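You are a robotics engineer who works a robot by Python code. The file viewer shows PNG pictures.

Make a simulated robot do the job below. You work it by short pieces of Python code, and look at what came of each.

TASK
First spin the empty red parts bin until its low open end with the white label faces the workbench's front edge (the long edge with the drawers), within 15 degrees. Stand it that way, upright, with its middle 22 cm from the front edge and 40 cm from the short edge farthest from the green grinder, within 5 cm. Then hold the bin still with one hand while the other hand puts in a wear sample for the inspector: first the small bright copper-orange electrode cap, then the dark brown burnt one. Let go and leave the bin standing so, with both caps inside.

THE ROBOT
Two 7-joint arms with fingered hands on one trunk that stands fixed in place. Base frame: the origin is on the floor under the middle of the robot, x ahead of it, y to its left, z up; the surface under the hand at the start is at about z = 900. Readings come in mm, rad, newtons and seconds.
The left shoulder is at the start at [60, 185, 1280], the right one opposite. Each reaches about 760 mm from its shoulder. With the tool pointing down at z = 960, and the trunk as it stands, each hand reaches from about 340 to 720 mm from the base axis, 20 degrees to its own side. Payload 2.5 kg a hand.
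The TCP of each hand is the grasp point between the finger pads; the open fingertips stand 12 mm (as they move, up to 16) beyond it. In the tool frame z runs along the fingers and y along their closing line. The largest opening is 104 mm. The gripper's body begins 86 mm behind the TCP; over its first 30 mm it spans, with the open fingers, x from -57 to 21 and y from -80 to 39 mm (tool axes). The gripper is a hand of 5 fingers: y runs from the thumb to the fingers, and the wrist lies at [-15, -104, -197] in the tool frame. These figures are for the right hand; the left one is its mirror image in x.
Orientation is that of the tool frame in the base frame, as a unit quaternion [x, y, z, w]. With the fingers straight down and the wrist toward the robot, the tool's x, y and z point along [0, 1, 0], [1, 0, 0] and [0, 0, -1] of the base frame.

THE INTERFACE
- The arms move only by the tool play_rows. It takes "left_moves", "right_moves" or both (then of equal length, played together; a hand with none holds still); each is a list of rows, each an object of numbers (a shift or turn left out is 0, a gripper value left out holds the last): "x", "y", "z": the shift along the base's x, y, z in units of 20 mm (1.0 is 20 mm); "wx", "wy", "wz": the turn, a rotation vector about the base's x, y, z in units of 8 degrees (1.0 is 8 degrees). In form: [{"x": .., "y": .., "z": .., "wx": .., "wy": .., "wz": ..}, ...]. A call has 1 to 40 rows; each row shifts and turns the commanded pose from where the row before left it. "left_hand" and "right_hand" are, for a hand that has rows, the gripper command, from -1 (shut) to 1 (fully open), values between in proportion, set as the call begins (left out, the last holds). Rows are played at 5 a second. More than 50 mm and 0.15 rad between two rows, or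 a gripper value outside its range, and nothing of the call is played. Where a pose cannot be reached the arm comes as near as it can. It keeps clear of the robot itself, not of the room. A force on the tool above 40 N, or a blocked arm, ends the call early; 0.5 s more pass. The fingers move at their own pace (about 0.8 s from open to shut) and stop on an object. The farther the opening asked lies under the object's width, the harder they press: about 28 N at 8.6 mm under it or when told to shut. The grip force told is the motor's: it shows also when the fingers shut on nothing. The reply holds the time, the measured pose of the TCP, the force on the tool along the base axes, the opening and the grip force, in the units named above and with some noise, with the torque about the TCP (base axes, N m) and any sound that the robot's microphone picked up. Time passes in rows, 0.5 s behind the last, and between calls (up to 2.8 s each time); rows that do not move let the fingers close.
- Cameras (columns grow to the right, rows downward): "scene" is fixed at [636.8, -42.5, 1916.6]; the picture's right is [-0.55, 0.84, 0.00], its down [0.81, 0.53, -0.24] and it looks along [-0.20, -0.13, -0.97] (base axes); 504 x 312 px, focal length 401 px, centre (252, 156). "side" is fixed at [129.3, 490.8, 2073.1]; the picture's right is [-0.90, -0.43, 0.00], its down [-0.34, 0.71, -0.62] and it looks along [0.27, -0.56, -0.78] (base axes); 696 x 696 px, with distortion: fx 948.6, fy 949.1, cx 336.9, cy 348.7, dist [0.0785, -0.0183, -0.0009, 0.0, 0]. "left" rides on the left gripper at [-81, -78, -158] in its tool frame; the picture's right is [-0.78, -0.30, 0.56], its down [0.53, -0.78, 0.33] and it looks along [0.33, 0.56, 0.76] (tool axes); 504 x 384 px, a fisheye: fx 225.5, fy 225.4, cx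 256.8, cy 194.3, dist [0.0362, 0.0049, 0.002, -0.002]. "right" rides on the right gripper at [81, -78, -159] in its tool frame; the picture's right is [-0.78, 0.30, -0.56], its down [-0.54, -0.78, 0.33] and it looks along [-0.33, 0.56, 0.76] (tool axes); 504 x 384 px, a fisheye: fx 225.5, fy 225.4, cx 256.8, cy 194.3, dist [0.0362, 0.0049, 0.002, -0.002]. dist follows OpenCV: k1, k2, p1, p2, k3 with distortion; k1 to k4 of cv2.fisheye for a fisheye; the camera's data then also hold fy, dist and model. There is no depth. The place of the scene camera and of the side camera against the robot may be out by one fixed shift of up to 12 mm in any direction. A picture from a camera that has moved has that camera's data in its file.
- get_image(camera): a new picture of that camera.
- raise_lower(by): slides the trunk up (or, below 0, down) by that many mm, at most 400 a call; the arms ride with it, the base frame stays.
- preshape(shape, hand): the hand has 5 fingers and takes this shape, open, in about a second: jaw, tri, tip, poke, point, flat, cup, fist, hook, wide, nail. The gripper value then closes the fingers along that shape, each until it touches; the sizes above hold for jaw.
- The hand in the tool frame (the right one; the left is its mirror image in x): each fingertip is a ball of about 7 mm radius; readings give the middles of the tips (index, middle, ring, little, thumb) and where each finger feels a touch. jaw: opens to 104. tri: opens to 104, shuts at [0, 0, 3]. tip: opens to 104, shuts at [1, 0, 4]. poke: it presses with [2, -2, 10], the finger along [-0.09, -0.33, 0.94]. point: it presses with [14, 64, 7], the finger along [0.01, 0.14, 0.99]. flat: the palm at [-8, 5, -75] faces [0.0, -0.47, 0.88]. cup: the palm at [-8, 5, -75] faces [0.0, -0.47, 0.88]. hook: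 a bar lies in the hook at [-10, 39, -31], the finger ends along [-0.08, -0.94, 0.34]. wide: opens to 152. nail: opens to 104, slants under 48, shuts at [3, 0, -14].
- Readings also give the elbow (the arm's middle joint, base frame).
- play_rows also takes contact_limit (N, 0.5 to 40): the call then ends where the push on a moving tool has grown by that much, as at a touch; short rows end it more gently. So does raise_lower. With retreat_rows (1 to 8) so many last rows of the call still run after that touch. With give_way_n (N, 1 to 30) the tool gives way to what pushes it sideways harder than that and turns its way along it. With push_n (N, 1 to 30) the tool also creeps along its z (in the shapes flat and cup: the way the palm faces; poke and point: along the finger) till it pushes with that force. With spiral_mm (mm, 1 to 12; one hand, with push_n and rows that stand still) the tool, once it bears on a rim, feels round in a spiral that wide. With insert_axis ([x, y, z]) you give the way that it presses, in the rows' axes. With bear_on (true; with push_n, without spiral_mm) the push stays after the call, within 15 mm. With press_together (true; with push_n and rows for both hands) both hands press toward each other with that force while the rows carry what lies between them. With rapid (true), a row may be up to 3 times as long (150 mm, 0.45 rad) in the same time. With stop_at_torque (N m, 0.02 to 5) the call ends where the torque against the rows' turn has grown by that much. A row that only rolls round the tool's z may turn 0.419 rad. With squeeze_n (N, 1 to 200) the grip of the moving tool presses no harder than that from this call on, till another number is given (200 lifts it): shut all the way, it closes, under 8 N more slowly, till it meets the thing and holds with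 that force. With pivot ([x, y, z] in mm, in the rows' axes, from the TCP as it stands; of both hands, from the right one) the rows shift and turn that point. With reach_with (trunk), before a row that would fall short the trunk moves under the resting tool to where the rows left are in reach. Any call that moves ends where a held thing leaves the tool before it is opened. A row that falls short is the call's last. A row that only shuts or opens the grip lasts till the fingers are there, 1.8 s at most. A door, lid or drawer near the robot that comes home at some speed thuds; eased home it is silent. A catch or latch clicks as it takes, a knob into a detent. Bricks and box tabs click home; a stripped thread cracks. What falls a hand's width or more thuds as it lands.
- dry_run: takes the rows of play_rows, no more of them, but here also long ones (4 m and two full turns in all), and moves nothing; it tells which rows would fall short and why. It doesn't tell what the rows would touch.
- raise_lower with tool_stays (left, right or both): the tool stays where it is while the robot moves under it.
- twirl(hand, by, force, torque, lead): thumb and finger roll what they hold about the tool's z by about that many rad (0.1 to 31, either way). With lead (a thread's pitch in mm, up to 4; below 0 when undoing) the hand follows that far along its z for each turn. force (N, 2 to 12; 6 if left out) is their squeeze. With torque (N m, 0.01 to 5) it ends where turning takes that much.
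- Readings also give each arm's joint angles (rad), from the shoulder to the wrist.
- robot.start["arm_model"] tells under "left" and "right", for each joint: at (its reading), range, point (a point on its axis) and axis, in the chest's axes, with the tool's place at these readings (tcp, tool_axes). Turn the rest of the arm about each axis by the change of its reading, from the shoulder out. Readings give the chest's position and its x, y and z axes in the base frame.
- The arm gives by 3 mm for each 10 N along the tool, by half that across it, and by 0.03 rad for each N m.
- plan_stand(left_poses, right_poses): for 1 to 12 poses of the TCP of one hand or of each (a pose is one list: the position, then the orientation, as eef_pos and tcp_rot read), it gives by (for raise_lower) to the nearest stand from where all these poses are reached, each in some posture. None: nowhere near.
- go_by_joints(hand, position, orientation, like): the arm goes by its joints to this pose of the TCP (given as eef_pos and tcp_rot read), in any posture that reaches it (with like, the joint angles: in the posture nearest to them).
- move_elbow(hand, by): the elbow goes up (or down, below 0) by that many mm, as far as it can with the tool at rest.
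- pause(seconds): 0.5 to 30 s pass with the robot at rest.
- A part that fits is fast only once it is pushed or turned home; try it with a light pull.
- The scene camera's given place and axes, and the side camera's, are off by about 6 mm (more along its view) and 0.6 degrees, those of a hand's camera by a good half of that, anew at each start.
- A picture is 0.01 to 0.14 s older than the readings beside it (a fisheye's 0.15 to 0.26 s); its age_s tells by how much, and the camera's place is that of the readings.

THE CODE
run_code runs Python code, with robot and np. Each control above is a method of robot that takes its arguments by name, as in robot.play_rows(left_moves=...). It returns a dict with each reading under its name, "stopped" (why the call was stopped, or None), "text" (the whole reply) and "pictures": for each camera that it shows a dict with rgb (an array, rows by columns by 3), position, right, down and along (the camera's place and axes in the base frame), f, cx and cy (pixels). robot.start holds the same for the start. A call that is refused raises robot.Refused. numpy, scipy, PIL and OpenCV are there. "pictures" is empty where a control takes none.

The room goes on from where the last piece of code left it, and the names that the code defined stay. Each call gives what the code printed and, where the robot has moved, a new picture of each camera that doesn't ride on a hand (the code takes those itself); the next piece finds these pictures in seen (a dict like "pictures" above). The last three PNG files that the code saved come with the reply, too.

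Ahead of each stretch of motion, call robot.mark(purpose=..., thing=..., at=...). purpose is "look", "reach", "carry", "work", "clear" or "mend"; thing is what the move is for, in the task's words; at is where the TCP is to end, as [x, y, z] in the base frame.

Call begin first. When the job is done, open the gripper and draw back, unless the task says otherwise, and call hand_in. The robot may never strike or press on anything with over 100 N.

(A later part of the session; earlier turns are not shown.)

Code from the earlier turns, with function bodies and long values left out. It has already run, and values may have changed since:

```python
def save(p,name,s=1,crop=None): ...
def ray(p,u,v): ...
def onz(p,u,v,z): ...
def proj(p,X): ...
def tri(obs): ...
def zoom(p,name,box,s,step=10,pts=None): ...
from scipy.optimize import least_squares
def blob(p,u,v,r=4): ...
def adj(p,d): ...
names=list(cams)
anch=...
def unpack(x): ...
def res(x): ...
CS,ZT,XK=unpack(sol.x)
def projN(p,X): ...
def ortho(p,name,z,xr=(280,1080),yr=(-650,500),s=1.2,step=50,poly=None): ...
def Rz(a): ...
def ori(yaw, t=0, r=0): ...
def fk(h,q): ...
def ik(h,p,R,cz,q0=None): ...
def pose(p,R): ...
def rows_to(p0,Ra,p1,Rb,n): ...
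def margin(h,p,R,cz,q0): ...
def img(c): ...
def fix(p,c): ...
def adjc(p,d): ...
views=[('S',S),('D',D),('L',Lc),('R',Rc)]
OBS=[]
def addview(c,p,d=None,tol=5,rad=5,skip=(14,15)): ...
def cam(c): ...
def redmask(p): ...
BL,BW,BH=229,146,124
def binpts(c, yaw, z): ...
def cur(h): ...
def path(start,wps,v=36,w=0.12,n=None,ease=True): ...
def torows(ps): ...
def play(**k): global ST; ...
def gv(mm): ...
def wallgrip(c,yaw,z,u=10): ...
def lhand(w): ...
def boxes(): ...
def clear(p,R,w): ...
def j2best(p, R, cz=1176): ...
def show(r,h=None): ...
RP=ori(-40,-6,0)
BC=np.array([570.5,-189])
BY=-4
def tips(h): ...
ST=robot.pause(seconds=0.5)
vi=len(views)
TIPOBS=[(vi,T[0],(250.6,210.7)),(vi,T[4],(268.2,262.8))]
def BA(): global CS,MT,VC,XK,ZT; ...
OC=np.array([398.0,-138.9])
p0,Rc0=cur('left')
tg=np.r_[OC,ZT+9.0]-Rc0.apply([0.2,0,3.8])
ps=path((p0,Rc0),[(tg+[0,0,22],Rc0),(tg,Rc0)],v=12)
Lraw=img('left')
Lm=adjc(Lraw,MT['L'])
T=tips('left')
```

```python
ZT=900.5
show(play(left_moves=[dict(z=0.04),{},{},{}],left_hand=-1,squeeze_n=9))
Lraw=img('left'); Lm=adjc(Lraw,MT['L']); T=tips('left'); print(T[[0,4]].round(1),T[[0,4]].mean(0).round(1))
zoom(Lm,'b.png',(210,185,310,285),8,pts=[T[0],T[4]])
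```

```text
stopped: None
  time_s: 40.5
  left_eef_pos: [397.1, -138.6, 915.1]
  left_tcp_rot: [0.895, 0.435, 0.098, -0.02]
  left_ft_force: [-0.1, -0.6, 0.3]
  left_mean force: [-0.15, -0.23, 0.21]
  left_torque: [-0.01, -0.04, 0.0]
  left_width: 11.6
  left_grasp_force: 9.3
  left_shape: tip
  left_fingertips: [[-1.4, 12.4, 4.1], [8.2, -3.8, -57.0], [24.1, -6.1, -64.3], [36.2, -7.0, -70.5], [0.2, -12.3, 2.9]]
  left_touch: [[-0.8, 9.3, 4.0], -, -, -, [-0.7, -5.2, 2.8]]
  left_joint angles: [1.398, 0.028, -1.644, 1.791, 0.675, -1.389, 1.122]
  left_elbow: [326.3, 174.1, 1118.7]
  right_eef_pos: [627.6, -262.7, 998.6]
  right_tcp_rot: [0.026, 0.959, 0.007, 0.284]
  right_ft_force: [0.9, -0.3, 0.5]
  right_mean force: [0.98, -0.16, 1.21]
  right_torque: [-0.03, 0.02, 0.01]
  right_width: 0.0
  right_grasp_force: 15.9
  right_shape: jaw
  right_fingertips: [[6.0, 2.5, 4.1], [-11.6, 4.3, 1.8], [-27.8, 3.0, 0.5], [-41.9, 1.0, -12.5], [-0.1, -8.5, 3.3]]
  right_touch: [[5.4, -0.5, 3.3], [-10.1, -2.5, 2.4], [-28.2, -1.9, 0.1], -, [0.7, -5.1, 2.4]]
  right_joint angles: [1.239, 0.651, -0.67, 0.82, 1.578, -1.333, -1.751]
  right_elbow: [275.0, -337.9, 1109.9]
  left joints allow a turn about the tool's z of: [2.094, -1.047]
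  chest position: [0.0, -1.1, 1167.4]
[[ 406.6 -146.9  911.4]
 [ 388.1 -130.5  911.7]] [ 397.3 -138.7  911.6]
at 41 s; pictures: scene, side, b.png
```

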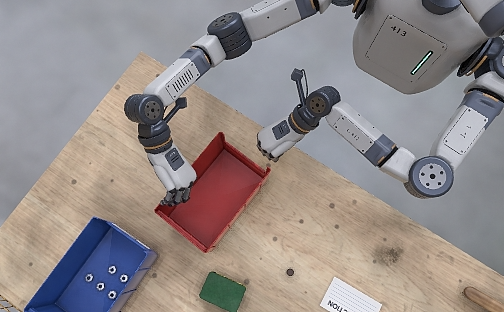

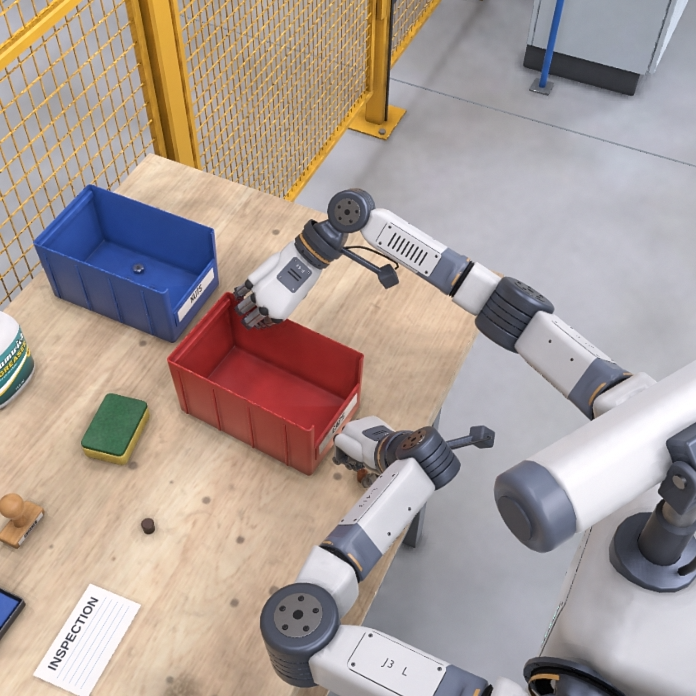

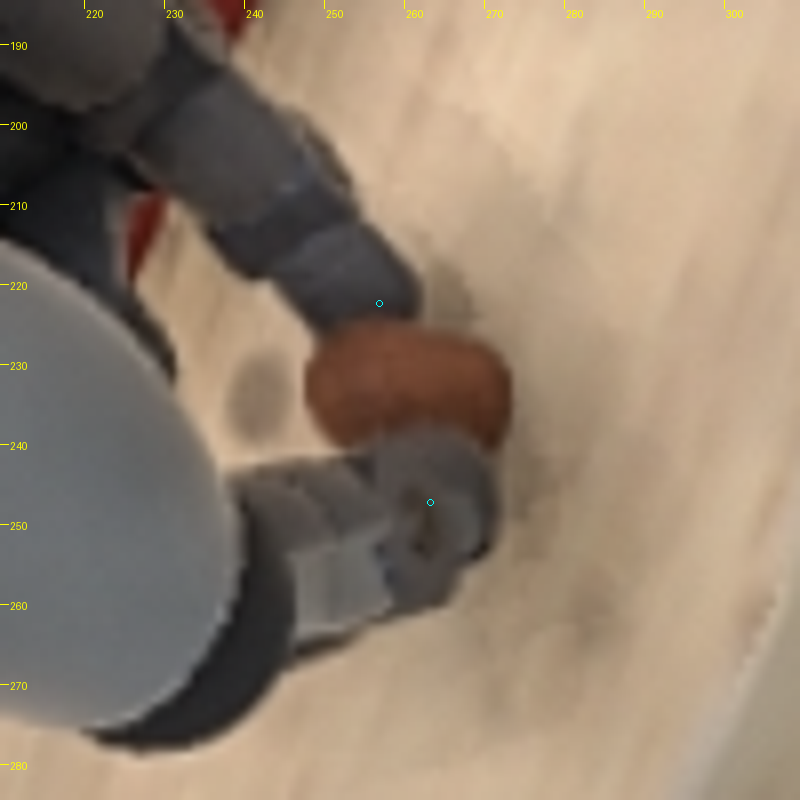

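```python
def rclear(p,R,w):
    H=lhand(w); X=R.apply(H[:,:3])+p
    G=lhand(0).copy(); G[:,0]*=-1; pr_,Rr_=cur('right'); Y=Rr_.apply(G[:,:3])+pr_
    return round((np.linalg.norm(X[:,None]-Y[None],axis=2)-H[:,3,None]-G[None,:,3]).min(),1)
p0,Rc0=cur('left')
PL1=np.array([531,-195,932.])
pc=path((p0,Rc0),[(np.array([398,-143,965.]),Rc0),(np.array([408,-162,996.]),ori(-38,-10,2)),(np.array([447,-185,1006.]),ori(-39,-8,0)),(np.array([505,-193,987.]),RP),(np.array([527,-195,953.]),RP),(PL1,RP)],v=20)
for p,Rr in pc: print(p.round(),clear(p,Rr,14),rclear(p,Rr,14))
d=robot.dry_run(left_moves=torows(pc))['text']; print(d)
if d.startswith('every') and min(clear(p,Rr,14)[0] for p,Rr in pc)>10:
    robot.mark(purpose='carry',thing='copper-orange electrode cap',at=[531,-195,918])
    show(play(left_moves=torows(pc)))
    Lm=cam('L'); save(Lm,'a.png',2); Dm=cam('D'); zoom(Dm,'b.png',(160,270,420,500),4); Sm=cam('S'); ortho(Sm,'c.png',ZT+BH,xr=(380,780),yr=(-400,0),s=2,step=20,poly=[binpts(BC,BY,0)])
```

```text
[ 397. -139.  915.] (np.float64(17.1), 'low', 12) 159.1
[ 397. -139.  921.] (np.float64(19.0), 'low', 12) 156.5
[ 397. -139.  935.] (np.float64(19.3), 'postL', 12) 150.7
[ 398. -141.  953.] (np.float64(19.0), 'postL', 12) 143.2
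[ 398. -144.  970.] (np.float64(19.0), 'postL', 12) 136.1
[ 403. -154.  987.] (np.float64(25.0), 'postL', 12) 123.1
[ 410. -164.  997.] (np.float64(32.6), 'postL', 12) 109.6
[ 424. -175. 1003.] (np.float64(27.0), 'low', 0) 94.3
[ 442. -184. 1006.] (np.float64(23.0), 'postR', 2) 81.1
[ 459. -187. 1005.] (np.float64(25.6), 'low', 14) 72.3
[ 478. -190. 1000.] (np.float64(22.0), 'low', 14) 55.3
[ 496. -192.  992.] (np.float64(21.0), 'right', 2) 38.3
[ 510. -193.  983.] (np.float64(19.8), 'right', 2) 24.1
[ 521. -195.  968.] (np.float64(18.3), 'right', 3) 15.3
[ 528. -195.  950.] (np.float64(18.1), 'right', 3) 18.8
[ 530. -195.  938.] (np.float64(17.5), 'right', 4) 23.2
[ 531. -195.  932.] (np.float64(17.5), 'right', 4) 25.9
every row is in reach
left fingertips at the last pose, as now bent (base frame): [[540.0, -205.0, 928.0], [529.0, -192.0, 990.0], [537.0, -179.0, 998.0], [544.0, -169.0, 1006.0], [522.0, -188.0, 929.0]]
stopped: None
  time_s: 44.1
  left_eef_pos: [530.7, -197.9, 932.4]
  left_tcp_rot: [0.905, 0.421, 0.047, -0.02]
  left_ft_force: [0.7, 0.4, -1.0]
  left_torque: [0.03, -0.01, 0.0]
  left_width: 11.5
  left_grasp_force: 9.4
  left_shape: tip
  left_fingertips: [[-1.4, 12.4, 4.1], [7.9, -2.8, -58.5], [24.8, -4.1, -66.5], [36.4, -5.3, -70.6], [0.2, -12.3, 2.9]]
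  left_touch: [[-0.6, 9.7, 3.9], -, -, -, [-0.4, -5.7, 2.9]]
  left_joint angles: [1.447, -0.291, -1.557, 0.801, 1.07, -0.976, 0.489]
  left_elbow: [313.0, 85.8, 1144.7]
  right_eef_pos: [627.5, -263.0, 998.6]
  right_tcp_rot: [0.026, 0.959, 0.007, 0.284]
  right_ft_force: [-1.0, 0.1, 1.0]
  right_torque: [0.0, 0.0, 0.05]
  right_width: 0.0
  right_grasp_force: 15.4
  right_shape: jaw
  right_fingertips: [[6.0, 2.5, 4.1], [-11.6, 4.3, 1.8], [-27.5, 2.7, 1.1], [-41.9, 1.0, -12.5], [-0.1, -8.5, 3.3]]
  right_touch: [[6.1, -0.9, 4.4], [-11.0, -0.6, 2.3], [-27.0, -1.8, -0.3], -, [0.0, -5.1, 3.1]]
  right_joint angles: [1.223, 0.653, -0.674, 0.822, 1.585, -1.319, -1.761]
  right_elbow: [270.7, -338.6, 1116.1]
  left joints allow a turn about the tool's z of: [0.524, -0.349]
  chest position: [-0.6, -0.6, 1175.3]
at 44 s; pictures: scene, side, a.png, b.png, c.png
```

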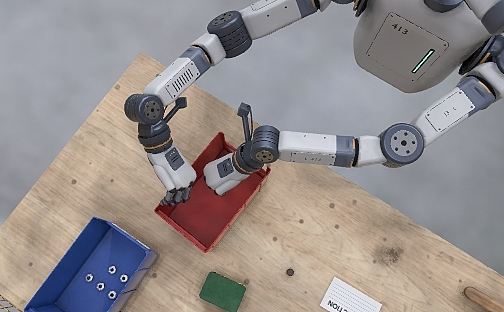

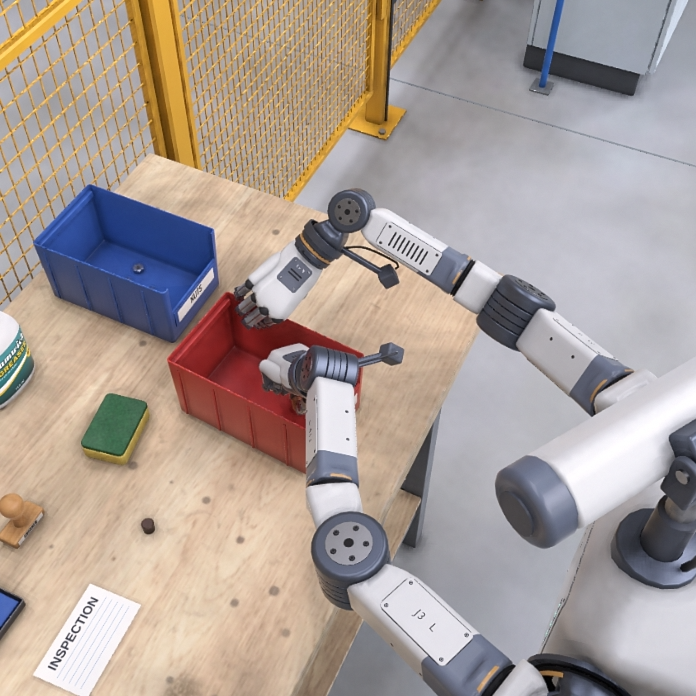

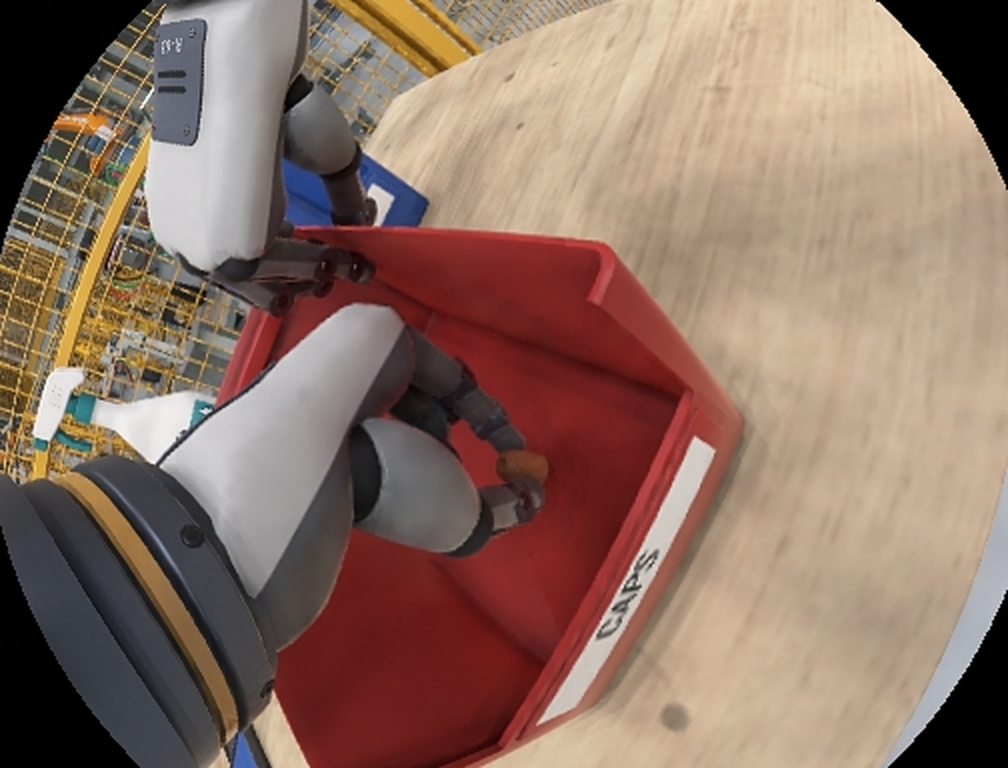

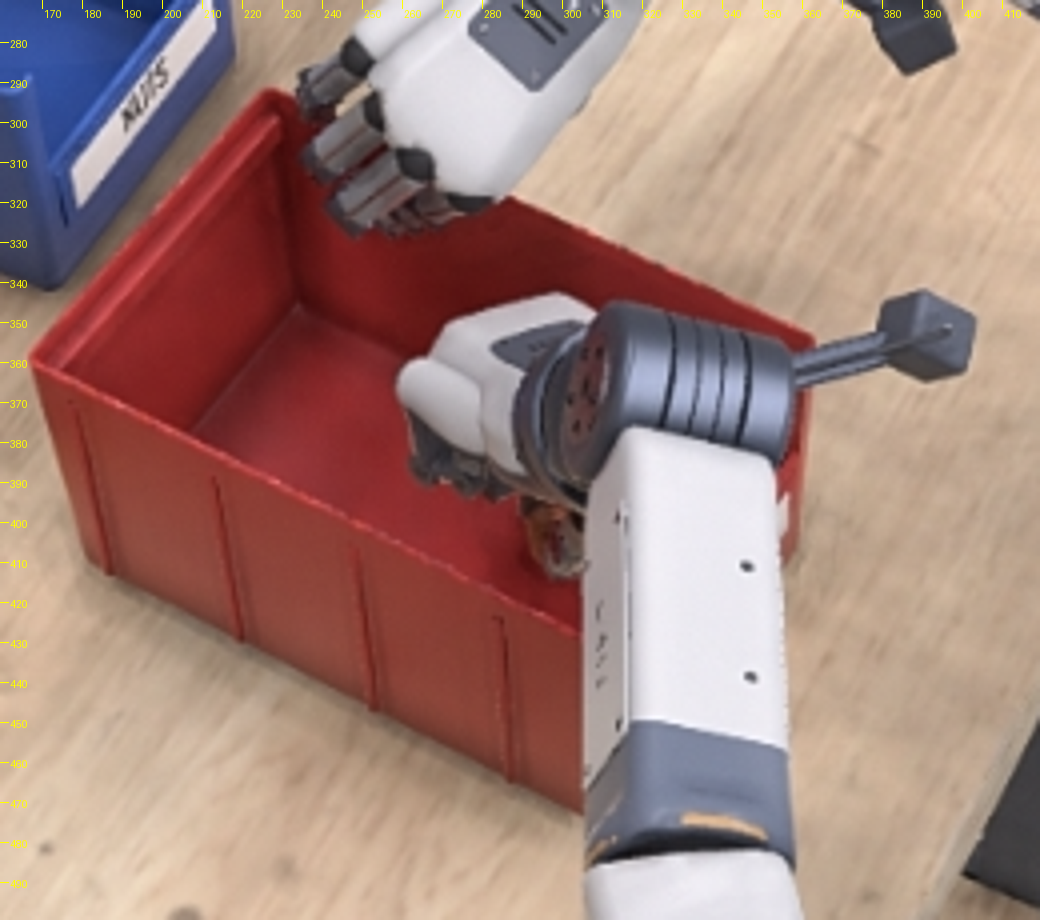

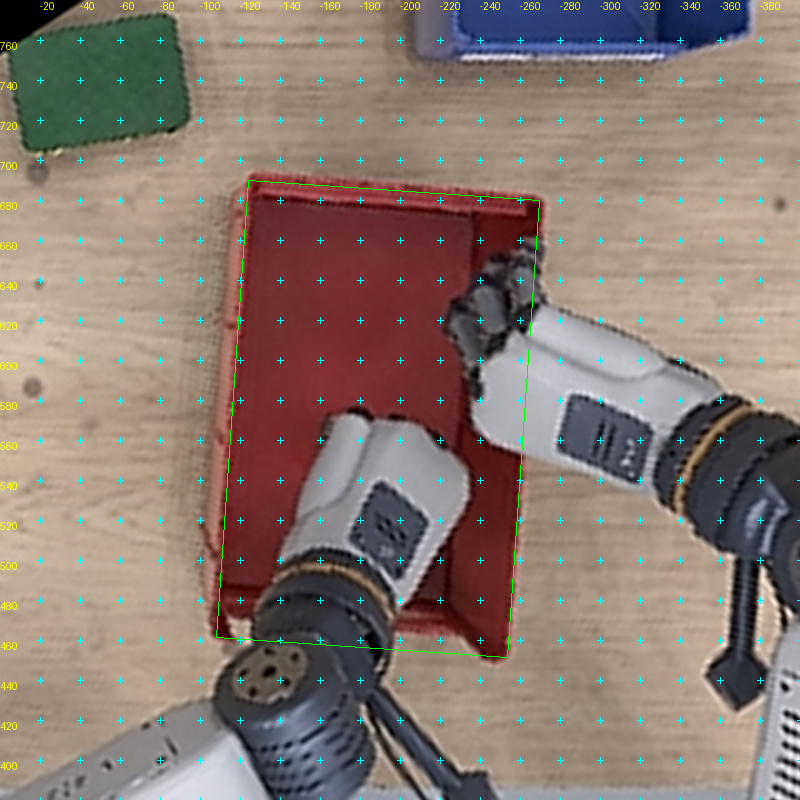

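```python
p0,Rc0=cur('left')
ps=path((p0,Rc0),[(np.array([529,-202,917.]),Rc0)],n=5)
show(play(left_moves=torows(ps),contact_limit=3),'left')
robot.mark(purpose='clear',thing='copper-orange electrode cap',at=[440,-170,1010])
show(play(left_moves=[{}]*3,left_hand=gv(32)))
Lm=cam('L'); zoom(Lm,'a.png',(170,130,380,330),4)
```

```text
stopped: stopped in row 5 (left hand): the force on the tool changed by as much as was asked; the commanded pose now lies on the row's line, as far along as the tool got
  time_s: 46.0
  left_eef_pos: [530.3, -200.4, 918.6]
  left_tcp_rot: [0.905, 0.422, 0.047, -0.02]
  left_ft_force: [0.2, -0.5, 1.5]
  left_torque: [0.04, -0.03, -0.03]
  left_width: 11.5
  left_grasp_force: 8.9
  left_shape: tip
  left_fingertips: [[-1.4, 12.4, 4.1], [7.9, -2.8, -58.5], [24.8, -4.1, -66.5], [36.4, -5.3, -70.6], [0.2, -12.3, 2.9]]
  left_touch: [[0.2, 8.8, 4.6], -, -, -, [-1.4, -5.8, 3.0]]
  left_joint angles: [1.419, -0.312, -1.566, 0.766, 1.051, -0.951, 0.487]
  left_elbow: [306.0, 81.3, 1136.0]
  left joints allow a turn about the tool's z of: [0.524, -0.349]
  chest position: [-0.6, -0.5, 1175.3]
  stopped in row 5 (left hand): the force on the tool changed by as much as was asked; the commanded pose now lies on the row's line, as far along as the tool got
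stopped: None
  time_s: 47.7
  left_eef_pos: [530.3, -199.2, 918.5]
  left_tcp_rot: [0.905, 0.422, 0.047, -0.021]
  left_ft_force: [0.3, 0.6, -0.1]
  left_mean force: [0.2, -0.07, 0.26]
  left_torque: [-0.01, -0.02, 0.02]
  left_width: 31.9
  left_grasp_force: 0.1
  left_shape: tip
  left_fingertips: [[0.4, 23.2, 4.8], [9.2, -4.3, -47.7], [25.5, -6.8, -55.7], [36.4, -8.4, -61.6], [-1.1, -24.2, 2.6]]
  left_joint angles: [1.419, -0.309, -1.567, 0.777, 1.049, -0.953, 0.492]
  left_elbow: [309.6, 82.5, 1136.9]
  right_eef_pos: [627.5, -263.0, 998.6]
  right_tcp_rot: [0.026, 0.959, 0.007, 0.284]
  right_ft_force: [0.8, -1.8, 1.6]
  right_mean force: [0.01, -0.86, 0.84]
  right_torque: [0.0, -0.02, 0.03]
  right_width: 0.0
  right_grasp_force: 15.2
  right_shape: jaw
  right_fingertips: [[6.0, 2.5, 4.1], [-11.6, 4.3, 1.8], [-27.5, 2.7, 1.1], [-41.9, 1.0, -12.5], [-0.1, -8.5, 3.3]]
  right_touch: [[6.1, -1.7, 5.0], [-11.2, -2.0, 2.1], [-27.5, -2.0, 0.0], -, [0.4, -4.4, 2.7]]
  right_joint angles: [1.223, 0.653, -0.674, 0.82, 1.585, -1.319, -1.761]
  right_elbow: [270.7, -338.6, 1116.1]
  left joints allow a turn about the tool's z of: [0.524, -0.349]
  chest position: [-0.6, -0.6, 1175.3]
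at 48 s; pictures: scene, side, a.png
```

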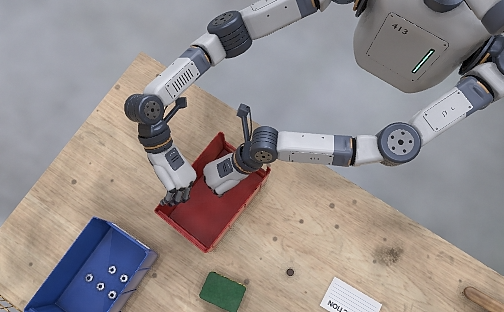

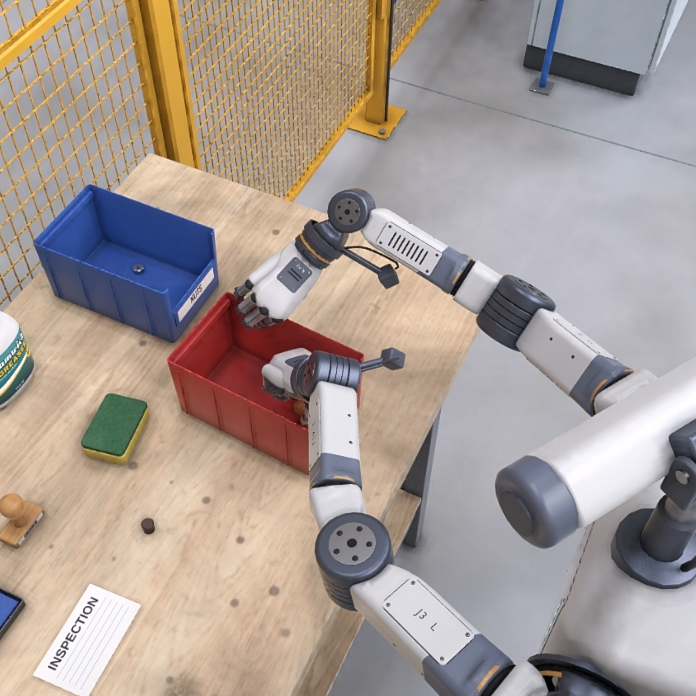

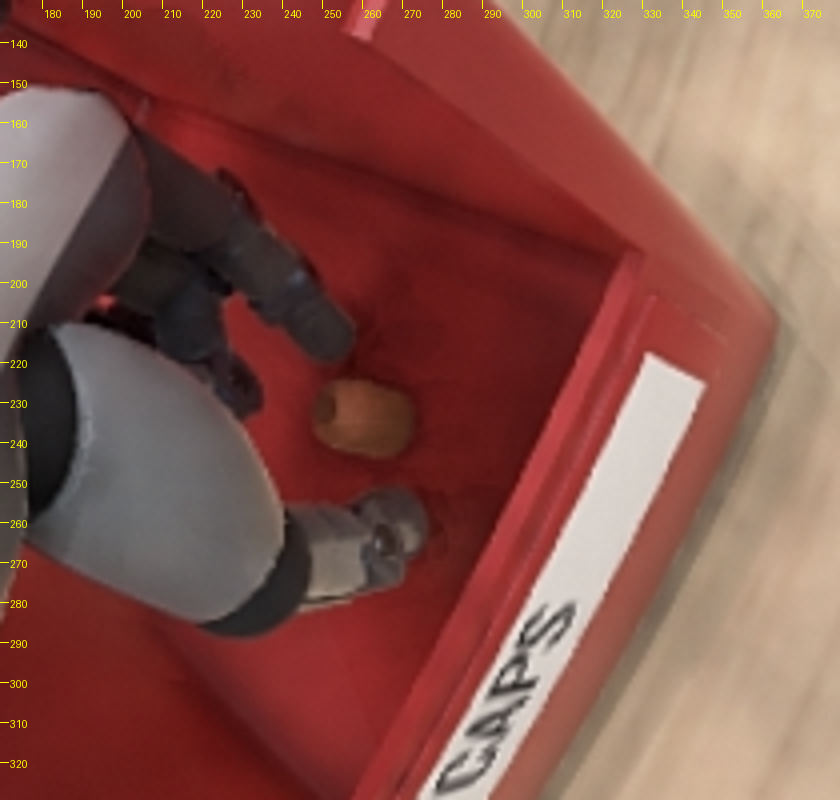

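```python
BR=np.array([624.8,58.3]); p0,Rc0=cur('left')
pe=path((p0,Rc0),[(np.array([524,-195,955.]),RP),(np.array([503,-184,1005.]),RP),(np.array([492,-155,1052.]),RP),(np.array([520,-75,1062.]),RP),(np.array([595,28,1008.]),RP),(np.r_[BR+[-2,-2],955],RP)],v=27)
for p,Rr in pe: print(p.round(),clear(p,Rr,38),rclear(p,Rr,38))
d=robot.dry_run(left_moves=torows(pe))['text']; print(d)
if d.startswith('every') and min(min(clear(p,Rr,38)[0],rclear(p,Rr,38)) for p,Rr in pe)>9:
    robot.mark(purpose='reach',thing='dark brown burnt electrode cap',at=[625,58,915])
    show(play(left_moves=torows(pe)+[{}]*2,left_hand=gv(38)))
    Lraw=img('left'); Lm=adjc(Lraw,MT['L']); T=tips('left')
    zoom(Lm,'a.png',(0,0,504,384),2,20,pts=[(*k,ZT) for k in XK])
    zoom(Lm,'b.png',(230,185,330,285),10,pts=[[*BR,ZT],[*BR,ZT+10],[*BR,ZT+18],T[0],T[4]])
    Sm=cam('S'); ortho(Sm,'c.png',ZT+BH,xr=(380,780),yr=(-400,0),s=2,step=20,poly=[binpts(BC,BY,0)])
```

```text
[ 530. -199.  918.] (np.float64(11.4), 'right', 2) 32.2
[ 529. -199.  926.] (np.float64(12.0), 'right', 2) 29.7
[ 526. -197.  944.] (np.float64(13.7), 'right', 2) 23.2
[ 519. -193.  968.] (np.float64(16.9), 'right', 2) 17.3
[ 508. -188.  992.] (np.float64(21.7), 'right', 2) 25.6
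[ 500. -180. 1015.] (np.float64(33.0), 'postL', 15) 26.4
[ 494. -167. 1041.] (np.float64(27.9), 'postL', 14) 38.4
[ 492. -151. 1053.] (np.float64(23.8), 'postL', 14) 52.8
[ 498. -128. 1058.] (np.float64(23.4), 'left', 14) 67.0
[ 508. -101. 1061.] (np.float64(25.5), 'left', 0) 85.8
[ 519.  -77. 1062.] (np.float64(30.4), 'left', 0) 105.9
[ 531.  -55. 1060.] (np.float64(42.9), 'left', 0) 124.3
[ 545.  -34. 1052.] (np.float64(58.2), 'left', 1) 142.5
[ 560.  -13. 1042.] (np.float64(70.8), 'left', 1) 160.7
[ 575.    5. 1028.] (np.float64(81.4), 'left', 2) 178.0
[ 590.   22. 1014.] (np.float64(92.1), 'left', 2) 192.7
[602.  35. 999.] (np.float64(103.1), 'left', 2) 206.3
[613.  47. 979.] (np.float64(114.5), 'left', 2) 219.2
[620.  54. 962.] (np.float64(121.9), 'left', 2) 226.9
[623.  56. 955.] (np.float64(124.7), 'left', 2) 230.2
every row is in reach
left fingertips at the last pose, as now bent (base frame): [[639.0, 42.0, 951.0], [621.0, 62.0, 1004.0], [628.0, 75.0, 1013.0], [634.0, 84.0, 1021.0], [603.0, 72.0, 952.0]]
stopped: None
  time_s: 52.0
  left_eef_pos: [622.5, 55.4, 955.8]
  left_tcp_rot: [0.906, 0.421, 0.047, -0.02]
  left_ft_force: [0.2, -1.1, -0.7]
  left_mean force: [-0.13, -0.11, -0.1]
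  left_torque: [-0.01, -0.06, -0.04]
  left_width: 36.5
  left_grasp_force: 0.0
  left_shape: tip
  left_fingertips: [[0.1, 25.9, 4.3], [9.2, -4.3, -47.7], [25.2, -7.1, -54.8], [36.4, -8.4, -61.6], [0.1, -26.6, 3.3]]
  left_joint angles: [1.449, 0.347, -1.398, 1.0, 1.349, -0.965, -0.079]
  left_elbow: [319.5, 257.1, 1143.2]
  right_eef_pos: [627.4, -262.8, 998.5]
  right_tcp_rot: [0.026, 0.959, 0.007, 0.284]
  right_ft_force: [-0.9, -0.7, 0.0]
  right_mean force: [-0.37, -0.18, 0.0]
  right_torque: [-0.02, -0.02, 0.05]
  right_width: 0.0
  right_grasp_force: 16.4
  right_shape: jaw
  right_fingertips: [[5.7, 4.7, 4.0], [-11.6, 4.3, 1.8], [-27.1, 3.7, -0.5], [-41.9, 1.0, -12.5], [0.3, -8.9, 3.1]]
  right_touch: [[5.9, -1.1, 4.5], [-11.0, -1.0, 1.9], [-27.1, -1.0, 0.4], -, [-0.2, -3.5, 3.2]]
  right_joint angles: [1.229, 0.653, -0.674, 0.822, 1.583, -1.325, -1.758]
  right_elbow: [278.0, -336.6, 1112.1]
  left joints allow a turn about the tool's z of: [0.524, -1.571]
  chest position: [0.2, 0.2, 1171.8]
at 52 s; pictures: scene, side, a.png, b.png, c.png
```

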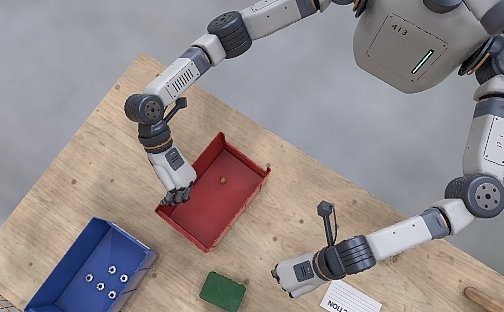

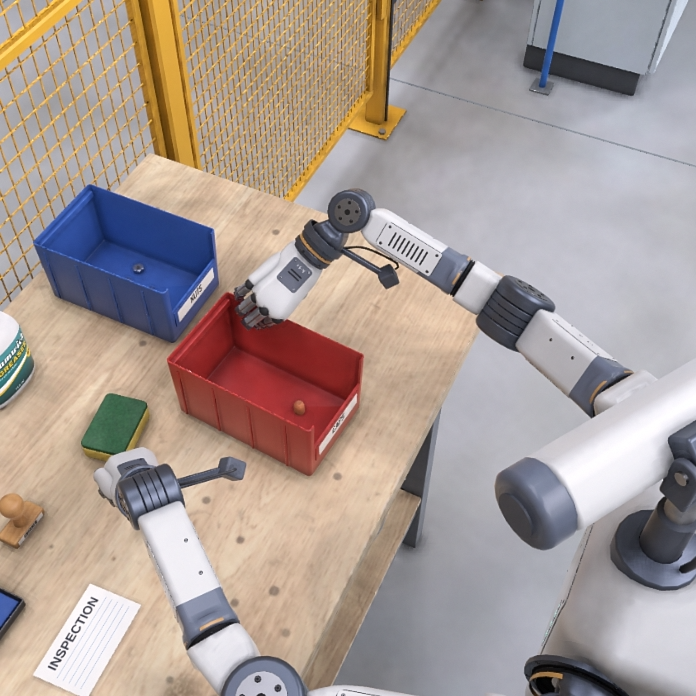

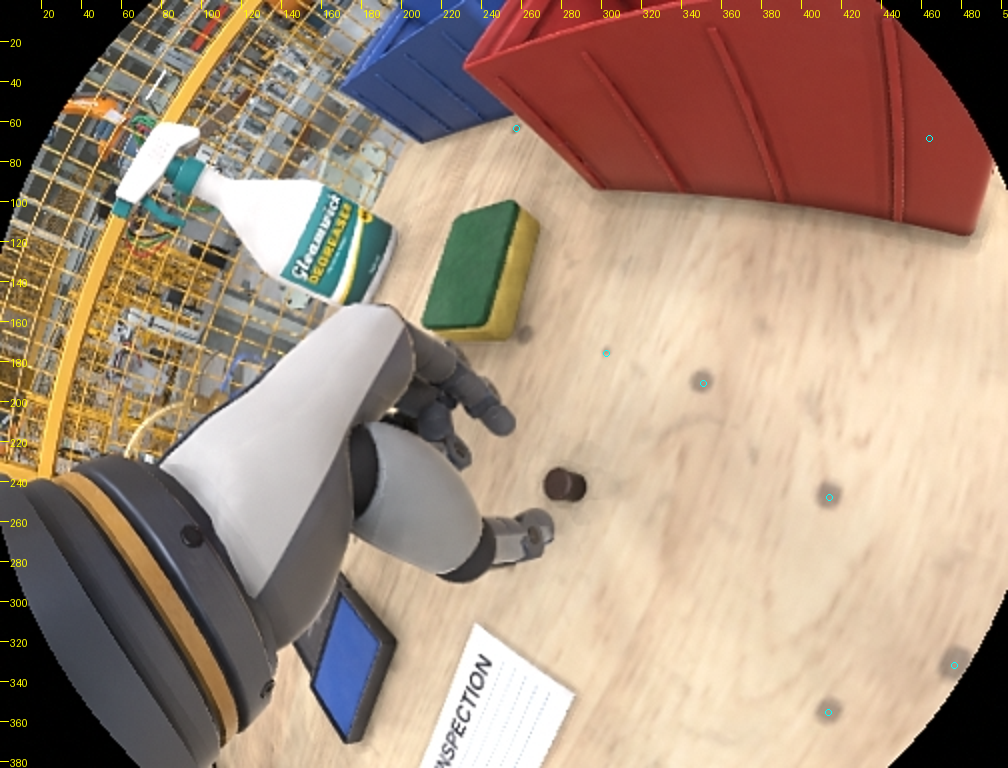

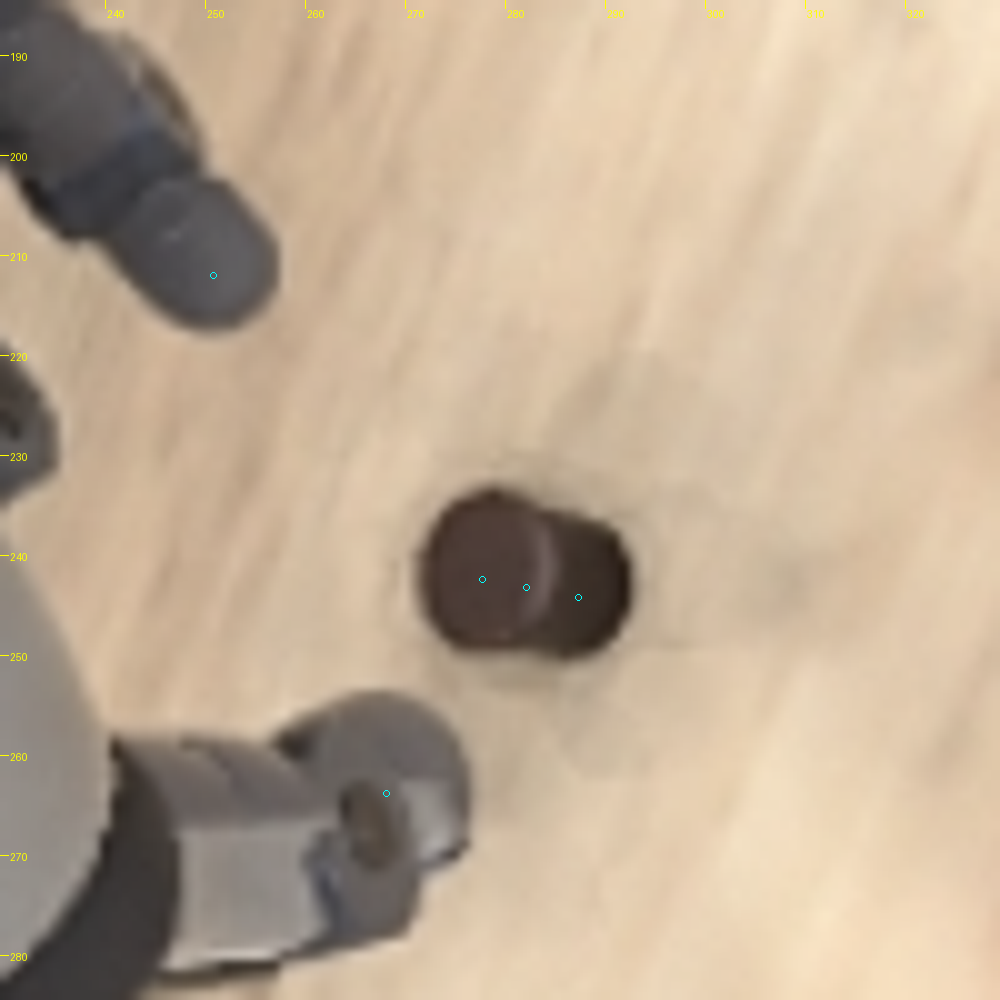

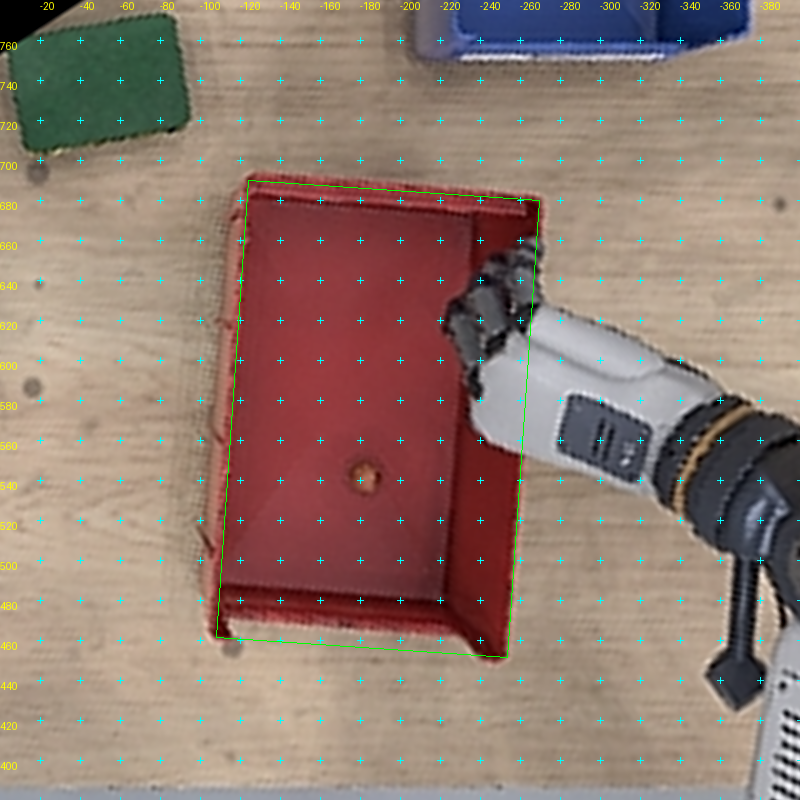

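```python
b1=onz(Lm,286.4+0.3,243.0+0.9,ZT); b2=onz(Lm,277.8+0.3,241.2+0.9,ZT+17.5); print(b1,b2)
BR=(b1[:2]+b2[:2]+BR)/3; p0,Rc0=cur('left')
tg=np.r_[BR,ZT+9.6]-Rc0.apply([-0.3,0,3.6]); print(tg)
ps=path((p0,Rc0),[(tg+[0,0,20],Rc0),(tg,Rc0)],v=12)
show(play(left_moves=torows(ps)+[{}],contact_limit=4),'left')
Lm=cam('L'); T=tips('left'); print(T[[0,4]].round(1),T[[0,4]].mean(0).round(1))
zoom(Lm,'a.png',(210,185,310,285),8,pts=[[*BR,ZT],[*BR,ZT+17],T[0],T[4],T[[0,4]].mean(0)])
if np.linalg.norm(T[[0,4]].mean(0)[:2]-BR)<2 and T[[0,4]].mean(0)[2]<ZT+12:
    show(play(left_moves=[{}]*4,left_hand=-1,squeeze_n=9))
    Lm=cam('L'); zoom(Lm,'b.png',(210,185,310,285),8)
```

```text
[625.70311519  58.24426418 900.5       ] [624.87297362  57.95605627 918.        ]
[625.07196896  58.12216528 913.7118083 ]
stopped: None
  time_s: 54.3
  left_eef_pos: [625.1, 59.1, 914.0]
  left_tcp_rot: [0.905, 0.423, 0.047, -0.021]
  left_ft_force: [-0.3, 0.2, -0.8]
  left_torque: [0.01, 0.01, 0.0]
  left_width: 36.5
  left_grasp_force: 0.0
  left_shape: tip
  left_fingertips: [[0.1, 25.9, 4.3], [9.2, -4.3, -47.7], [25.2, -7.1, -54.8], [36.4, -8.4, -61.6], [0.1, -26.6, 3.3]]
  left_joint angles: [1.368, 0.339, -1.403, 0.963, 1.319, -0.888, -0.106]
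  left_elbow: [315.6, 255.4, 1123.0]
  left joints allow a turn about the tool's z of: [0.349, -1.571]
  chest position: [0.3, 0.2, 1171.8]
[[645.3  42.9 909.8]
 [605.   76.5 910.7]] [625.2  59.7 910.2]
stopped: None
  time_s: 56.4
  left_eef_pos: [625.0, 59.0, 913.7]
  left_tcp_rot: [0.905, 0.423, 0.047, -0.021]
  left_ft_force: [-0.6, -0.5, -0.4]
  left_mean force: [0.05, 0.13, 0.04]
  left_torque: [0.01, -0.01, 0.06]
  left_width: 12.4
  left_grasp_force: 4.0
  left_shape: tip
  left_fingertips: [[-0.3, 12.6, 3.9], [8.5, -4.5, -53.1], [25.0, -7.4, -61.8], [35.7, -7.8, -68.7], [0.4, -14.2, 2.3]]
  left_touch: [[1.1, 8.1, 3.7], -, -, -, [0.1, -9.3, 2.9]]
  left_joint angles: [1.367, 0.339, -1.403, 0.965, 1.319, -0.888, -0.106]
  left_elbow: [315.6, 255.4, 1123.0]
  right_eef_pos: [627.4, -262.7, 998.4]
  right_tcp_rot: [0.026, 0.959, 0.007, 0.284]
  right_ft_force: [0.3, 0.5, 0.3]
  right_mean force: [-0.53, -0.05, 0.05]
  right_torque: [-0.04, 0.01, 0.04]
  right_width: 0.0
  right_grasp_force: 15.7
  right_shape: jaw
  right_fingertips: [[5.7, 4.7, 4.0], [-10.6, 5.3, 1.8], [-28.7, 2.6, -0.2], [-41.9, 1.0, -12.5], [0.3, -8.9, 3.1]]
  right_touch: [[5.9, -0.7, 4.1], [-11.1, -1.4, 2.4], [-28.0, -0.6, 0.1], -, [-0.4, -3.3, 3.4]]
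  right_joint angles: [1.229, 0.651, -0.674, 0.82, 1.583, -1.325, -1.758]
  right_elbow: [278.0, -336.6, 1112.1]
  left joints allow a turn about the tool's z of: [0.349, -1.571]
  chest position: [0.3, 0.2, 1171.8]
at 56 s; pictures: scene, side, a.png, b.png
```

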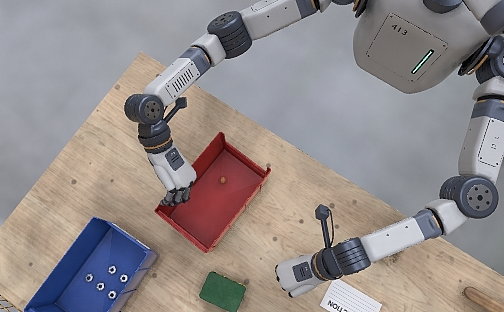

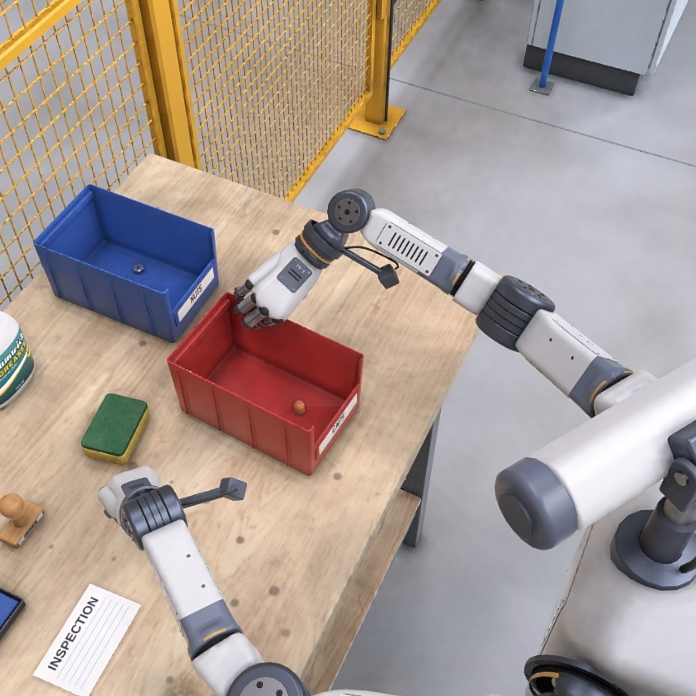

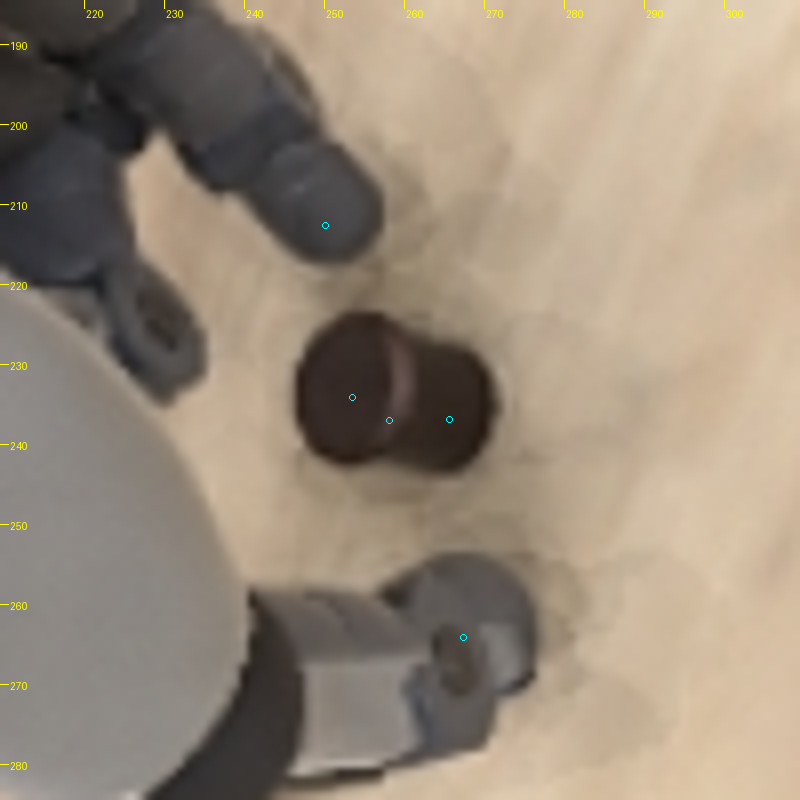

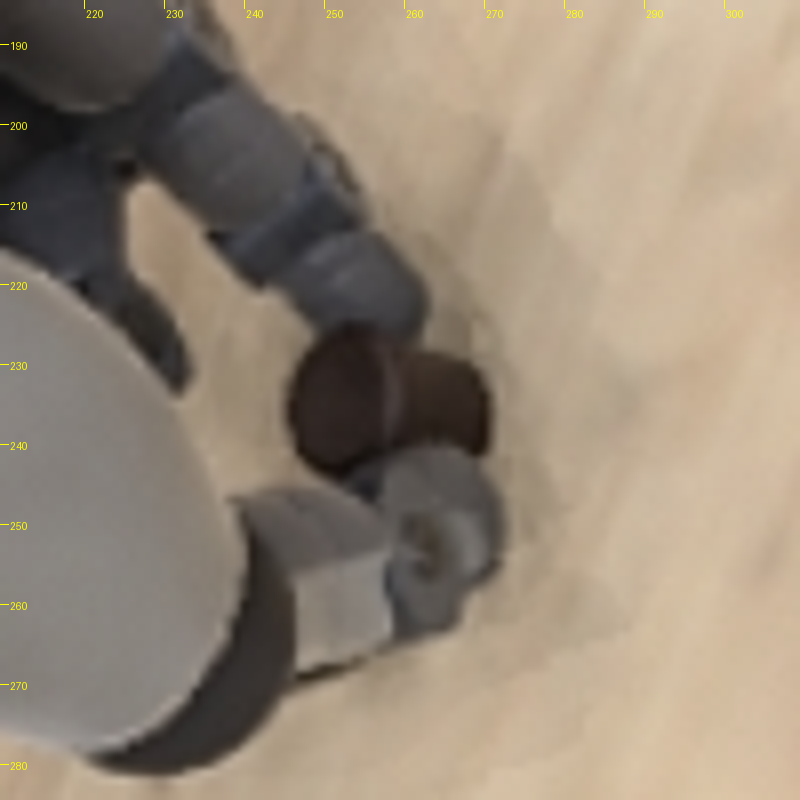

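```python
for q in [(543,-173),(548,-177),(552,-180)]:
    print(q,[(o,clear(np.array([*q,917.]),ori(*o),32)[0],rclear(np.array([*q,935.]),ori(*o),32),round(j2best(np.array([*q,917.]),ori(*o))[0])) for o in((-40,-6,0),(-42,-12,0),(-36,-10,0))])
RP2=ori(-41,-12,0); PL2=np.array([546,-175,931.])
p0,Rc0=cur('left')
pc=path((p0,Rc0),[(p0+[-3,-3,35],Rc0),(np.array([590,15,1015.]),RP),(np.array([528,-72,1064.]),ori(-40,-8,0)),(np.array([502,-145,1056.]),ori(-40,-10,0)),(np.array([512,-172,1003.]),RP2),(np.array([538,-175,957.]),RP2),(PL2,RP2)],v=24)
for p,Rr in pc: print(p.round(),clear(p,Rr,14),rclear(p,Rr,14))
d=robot.dry_run(left_moves=torows(pc)+[dict(z=-.75)])['text']; print(d)
```

```text
(543, -173) [((-40, -6, 0), np.float64(-6.0), np.float64(28.8), -79), ((-42, -12, 0), np.float64(2.4), np.float64(27.6), -86), ((-36, -10, 0), np.float64(1.9), np.float64(27.6), -91)]
(548, -177) [((-40, -6, 0), np.float64(-3.1), np.float64(23.7), -89), ((-42, -12, 0), np.float64(5.6), np.float64(22.3), -95), ((-36, -10, 0), np.float64(5.2), np.float64(22.5), -100)]
(552, -180) [((-40, -6, 0), np.float64(-0.8), np.float64(18.9), -97), ((-42, -12, 0), np.float64(8.1), np.float64(18.4), -103), ((-36, -10, 0), np.float64(7.6), np.float64(18.5), -109)]
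[625.  59. 914.] (np.float64(120.7), 'left', 24) 235.1
[625.  59. 921.] (np.float64(122.5), 'left', 24) 234.2
[624.  58. 937.] (np.float64(126.9), 'left', 24) 231.7
[620.  54. 958.] (np.float64(125.0), 'left', 3) 227.9
[613.  45. 978.] (np.float64(116.4), 'left', 3) 219.2
[603.  32. 996.] (np.float64(104.1), 'left', 2) 207.0
[ 593.   18. 1012.] (np.float64(92.4), 'left', 2) 193.2
[ 582.    5. 1025.] (np.float64(83.1), 'left', 2) 180.8
[ 569.  -11. 1038.] (np.float64(75.8), 'left', 2) 166.5
[ 556.  -28. 1049.] (np.float64(67.5), 'left', 1) 151.6
[ 543.  -46. 1059.] (np.float64(56.9), 'left', 0) 136.0
[ 532.  -64. 1063.] (np.float64(44.0), 'left', 0) 120.1
[ 522.  -84. 1064.] (np.float64(31.9), 'left', 0) 102.8
[ 512. -108. 1062.] (np.float64(26.7), 'left', 0) 83.8
[ 504. -131. 1059.] (np.float64(26.0), 'left', 14) 67.4
[ 502. -147. 1055.] (np.float64(30.5), 'left', 14) 55.1
[ 504. -160. 1038.] (np.float64(32.8), 'left', 14) 40.1
[ 509. -170. 1014.] (np.float64(37.5), 'postL', 15) 31.3
[ 516. -173.  993.] (np.float64(30.4), 'postL', 16) 29.0
[ 529. -175.  973.] (np.float64(28.3), 'postL', 17) 21.3
[ 540. -175.  953.] (np.float64(24.6), 'postL', 18) 21.9
[ 544. -175.  938.] (np.float64(18.5), 'left', 21) 24.1
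[ 546. -175.  931.] (np.float64(13.2), 'left', 21) 26.9
every row is in reach
left fingertips at the last pose, as now bent (base frame): [[555.0, -183.0, 911.0], [540.0, -175.0, 970.0], [547.0, -162.0, 981.0], [553.0, -154.0, 989.0], [535.0, -165.0, 912.0]]
at 56 s; pictures: scene, side
```

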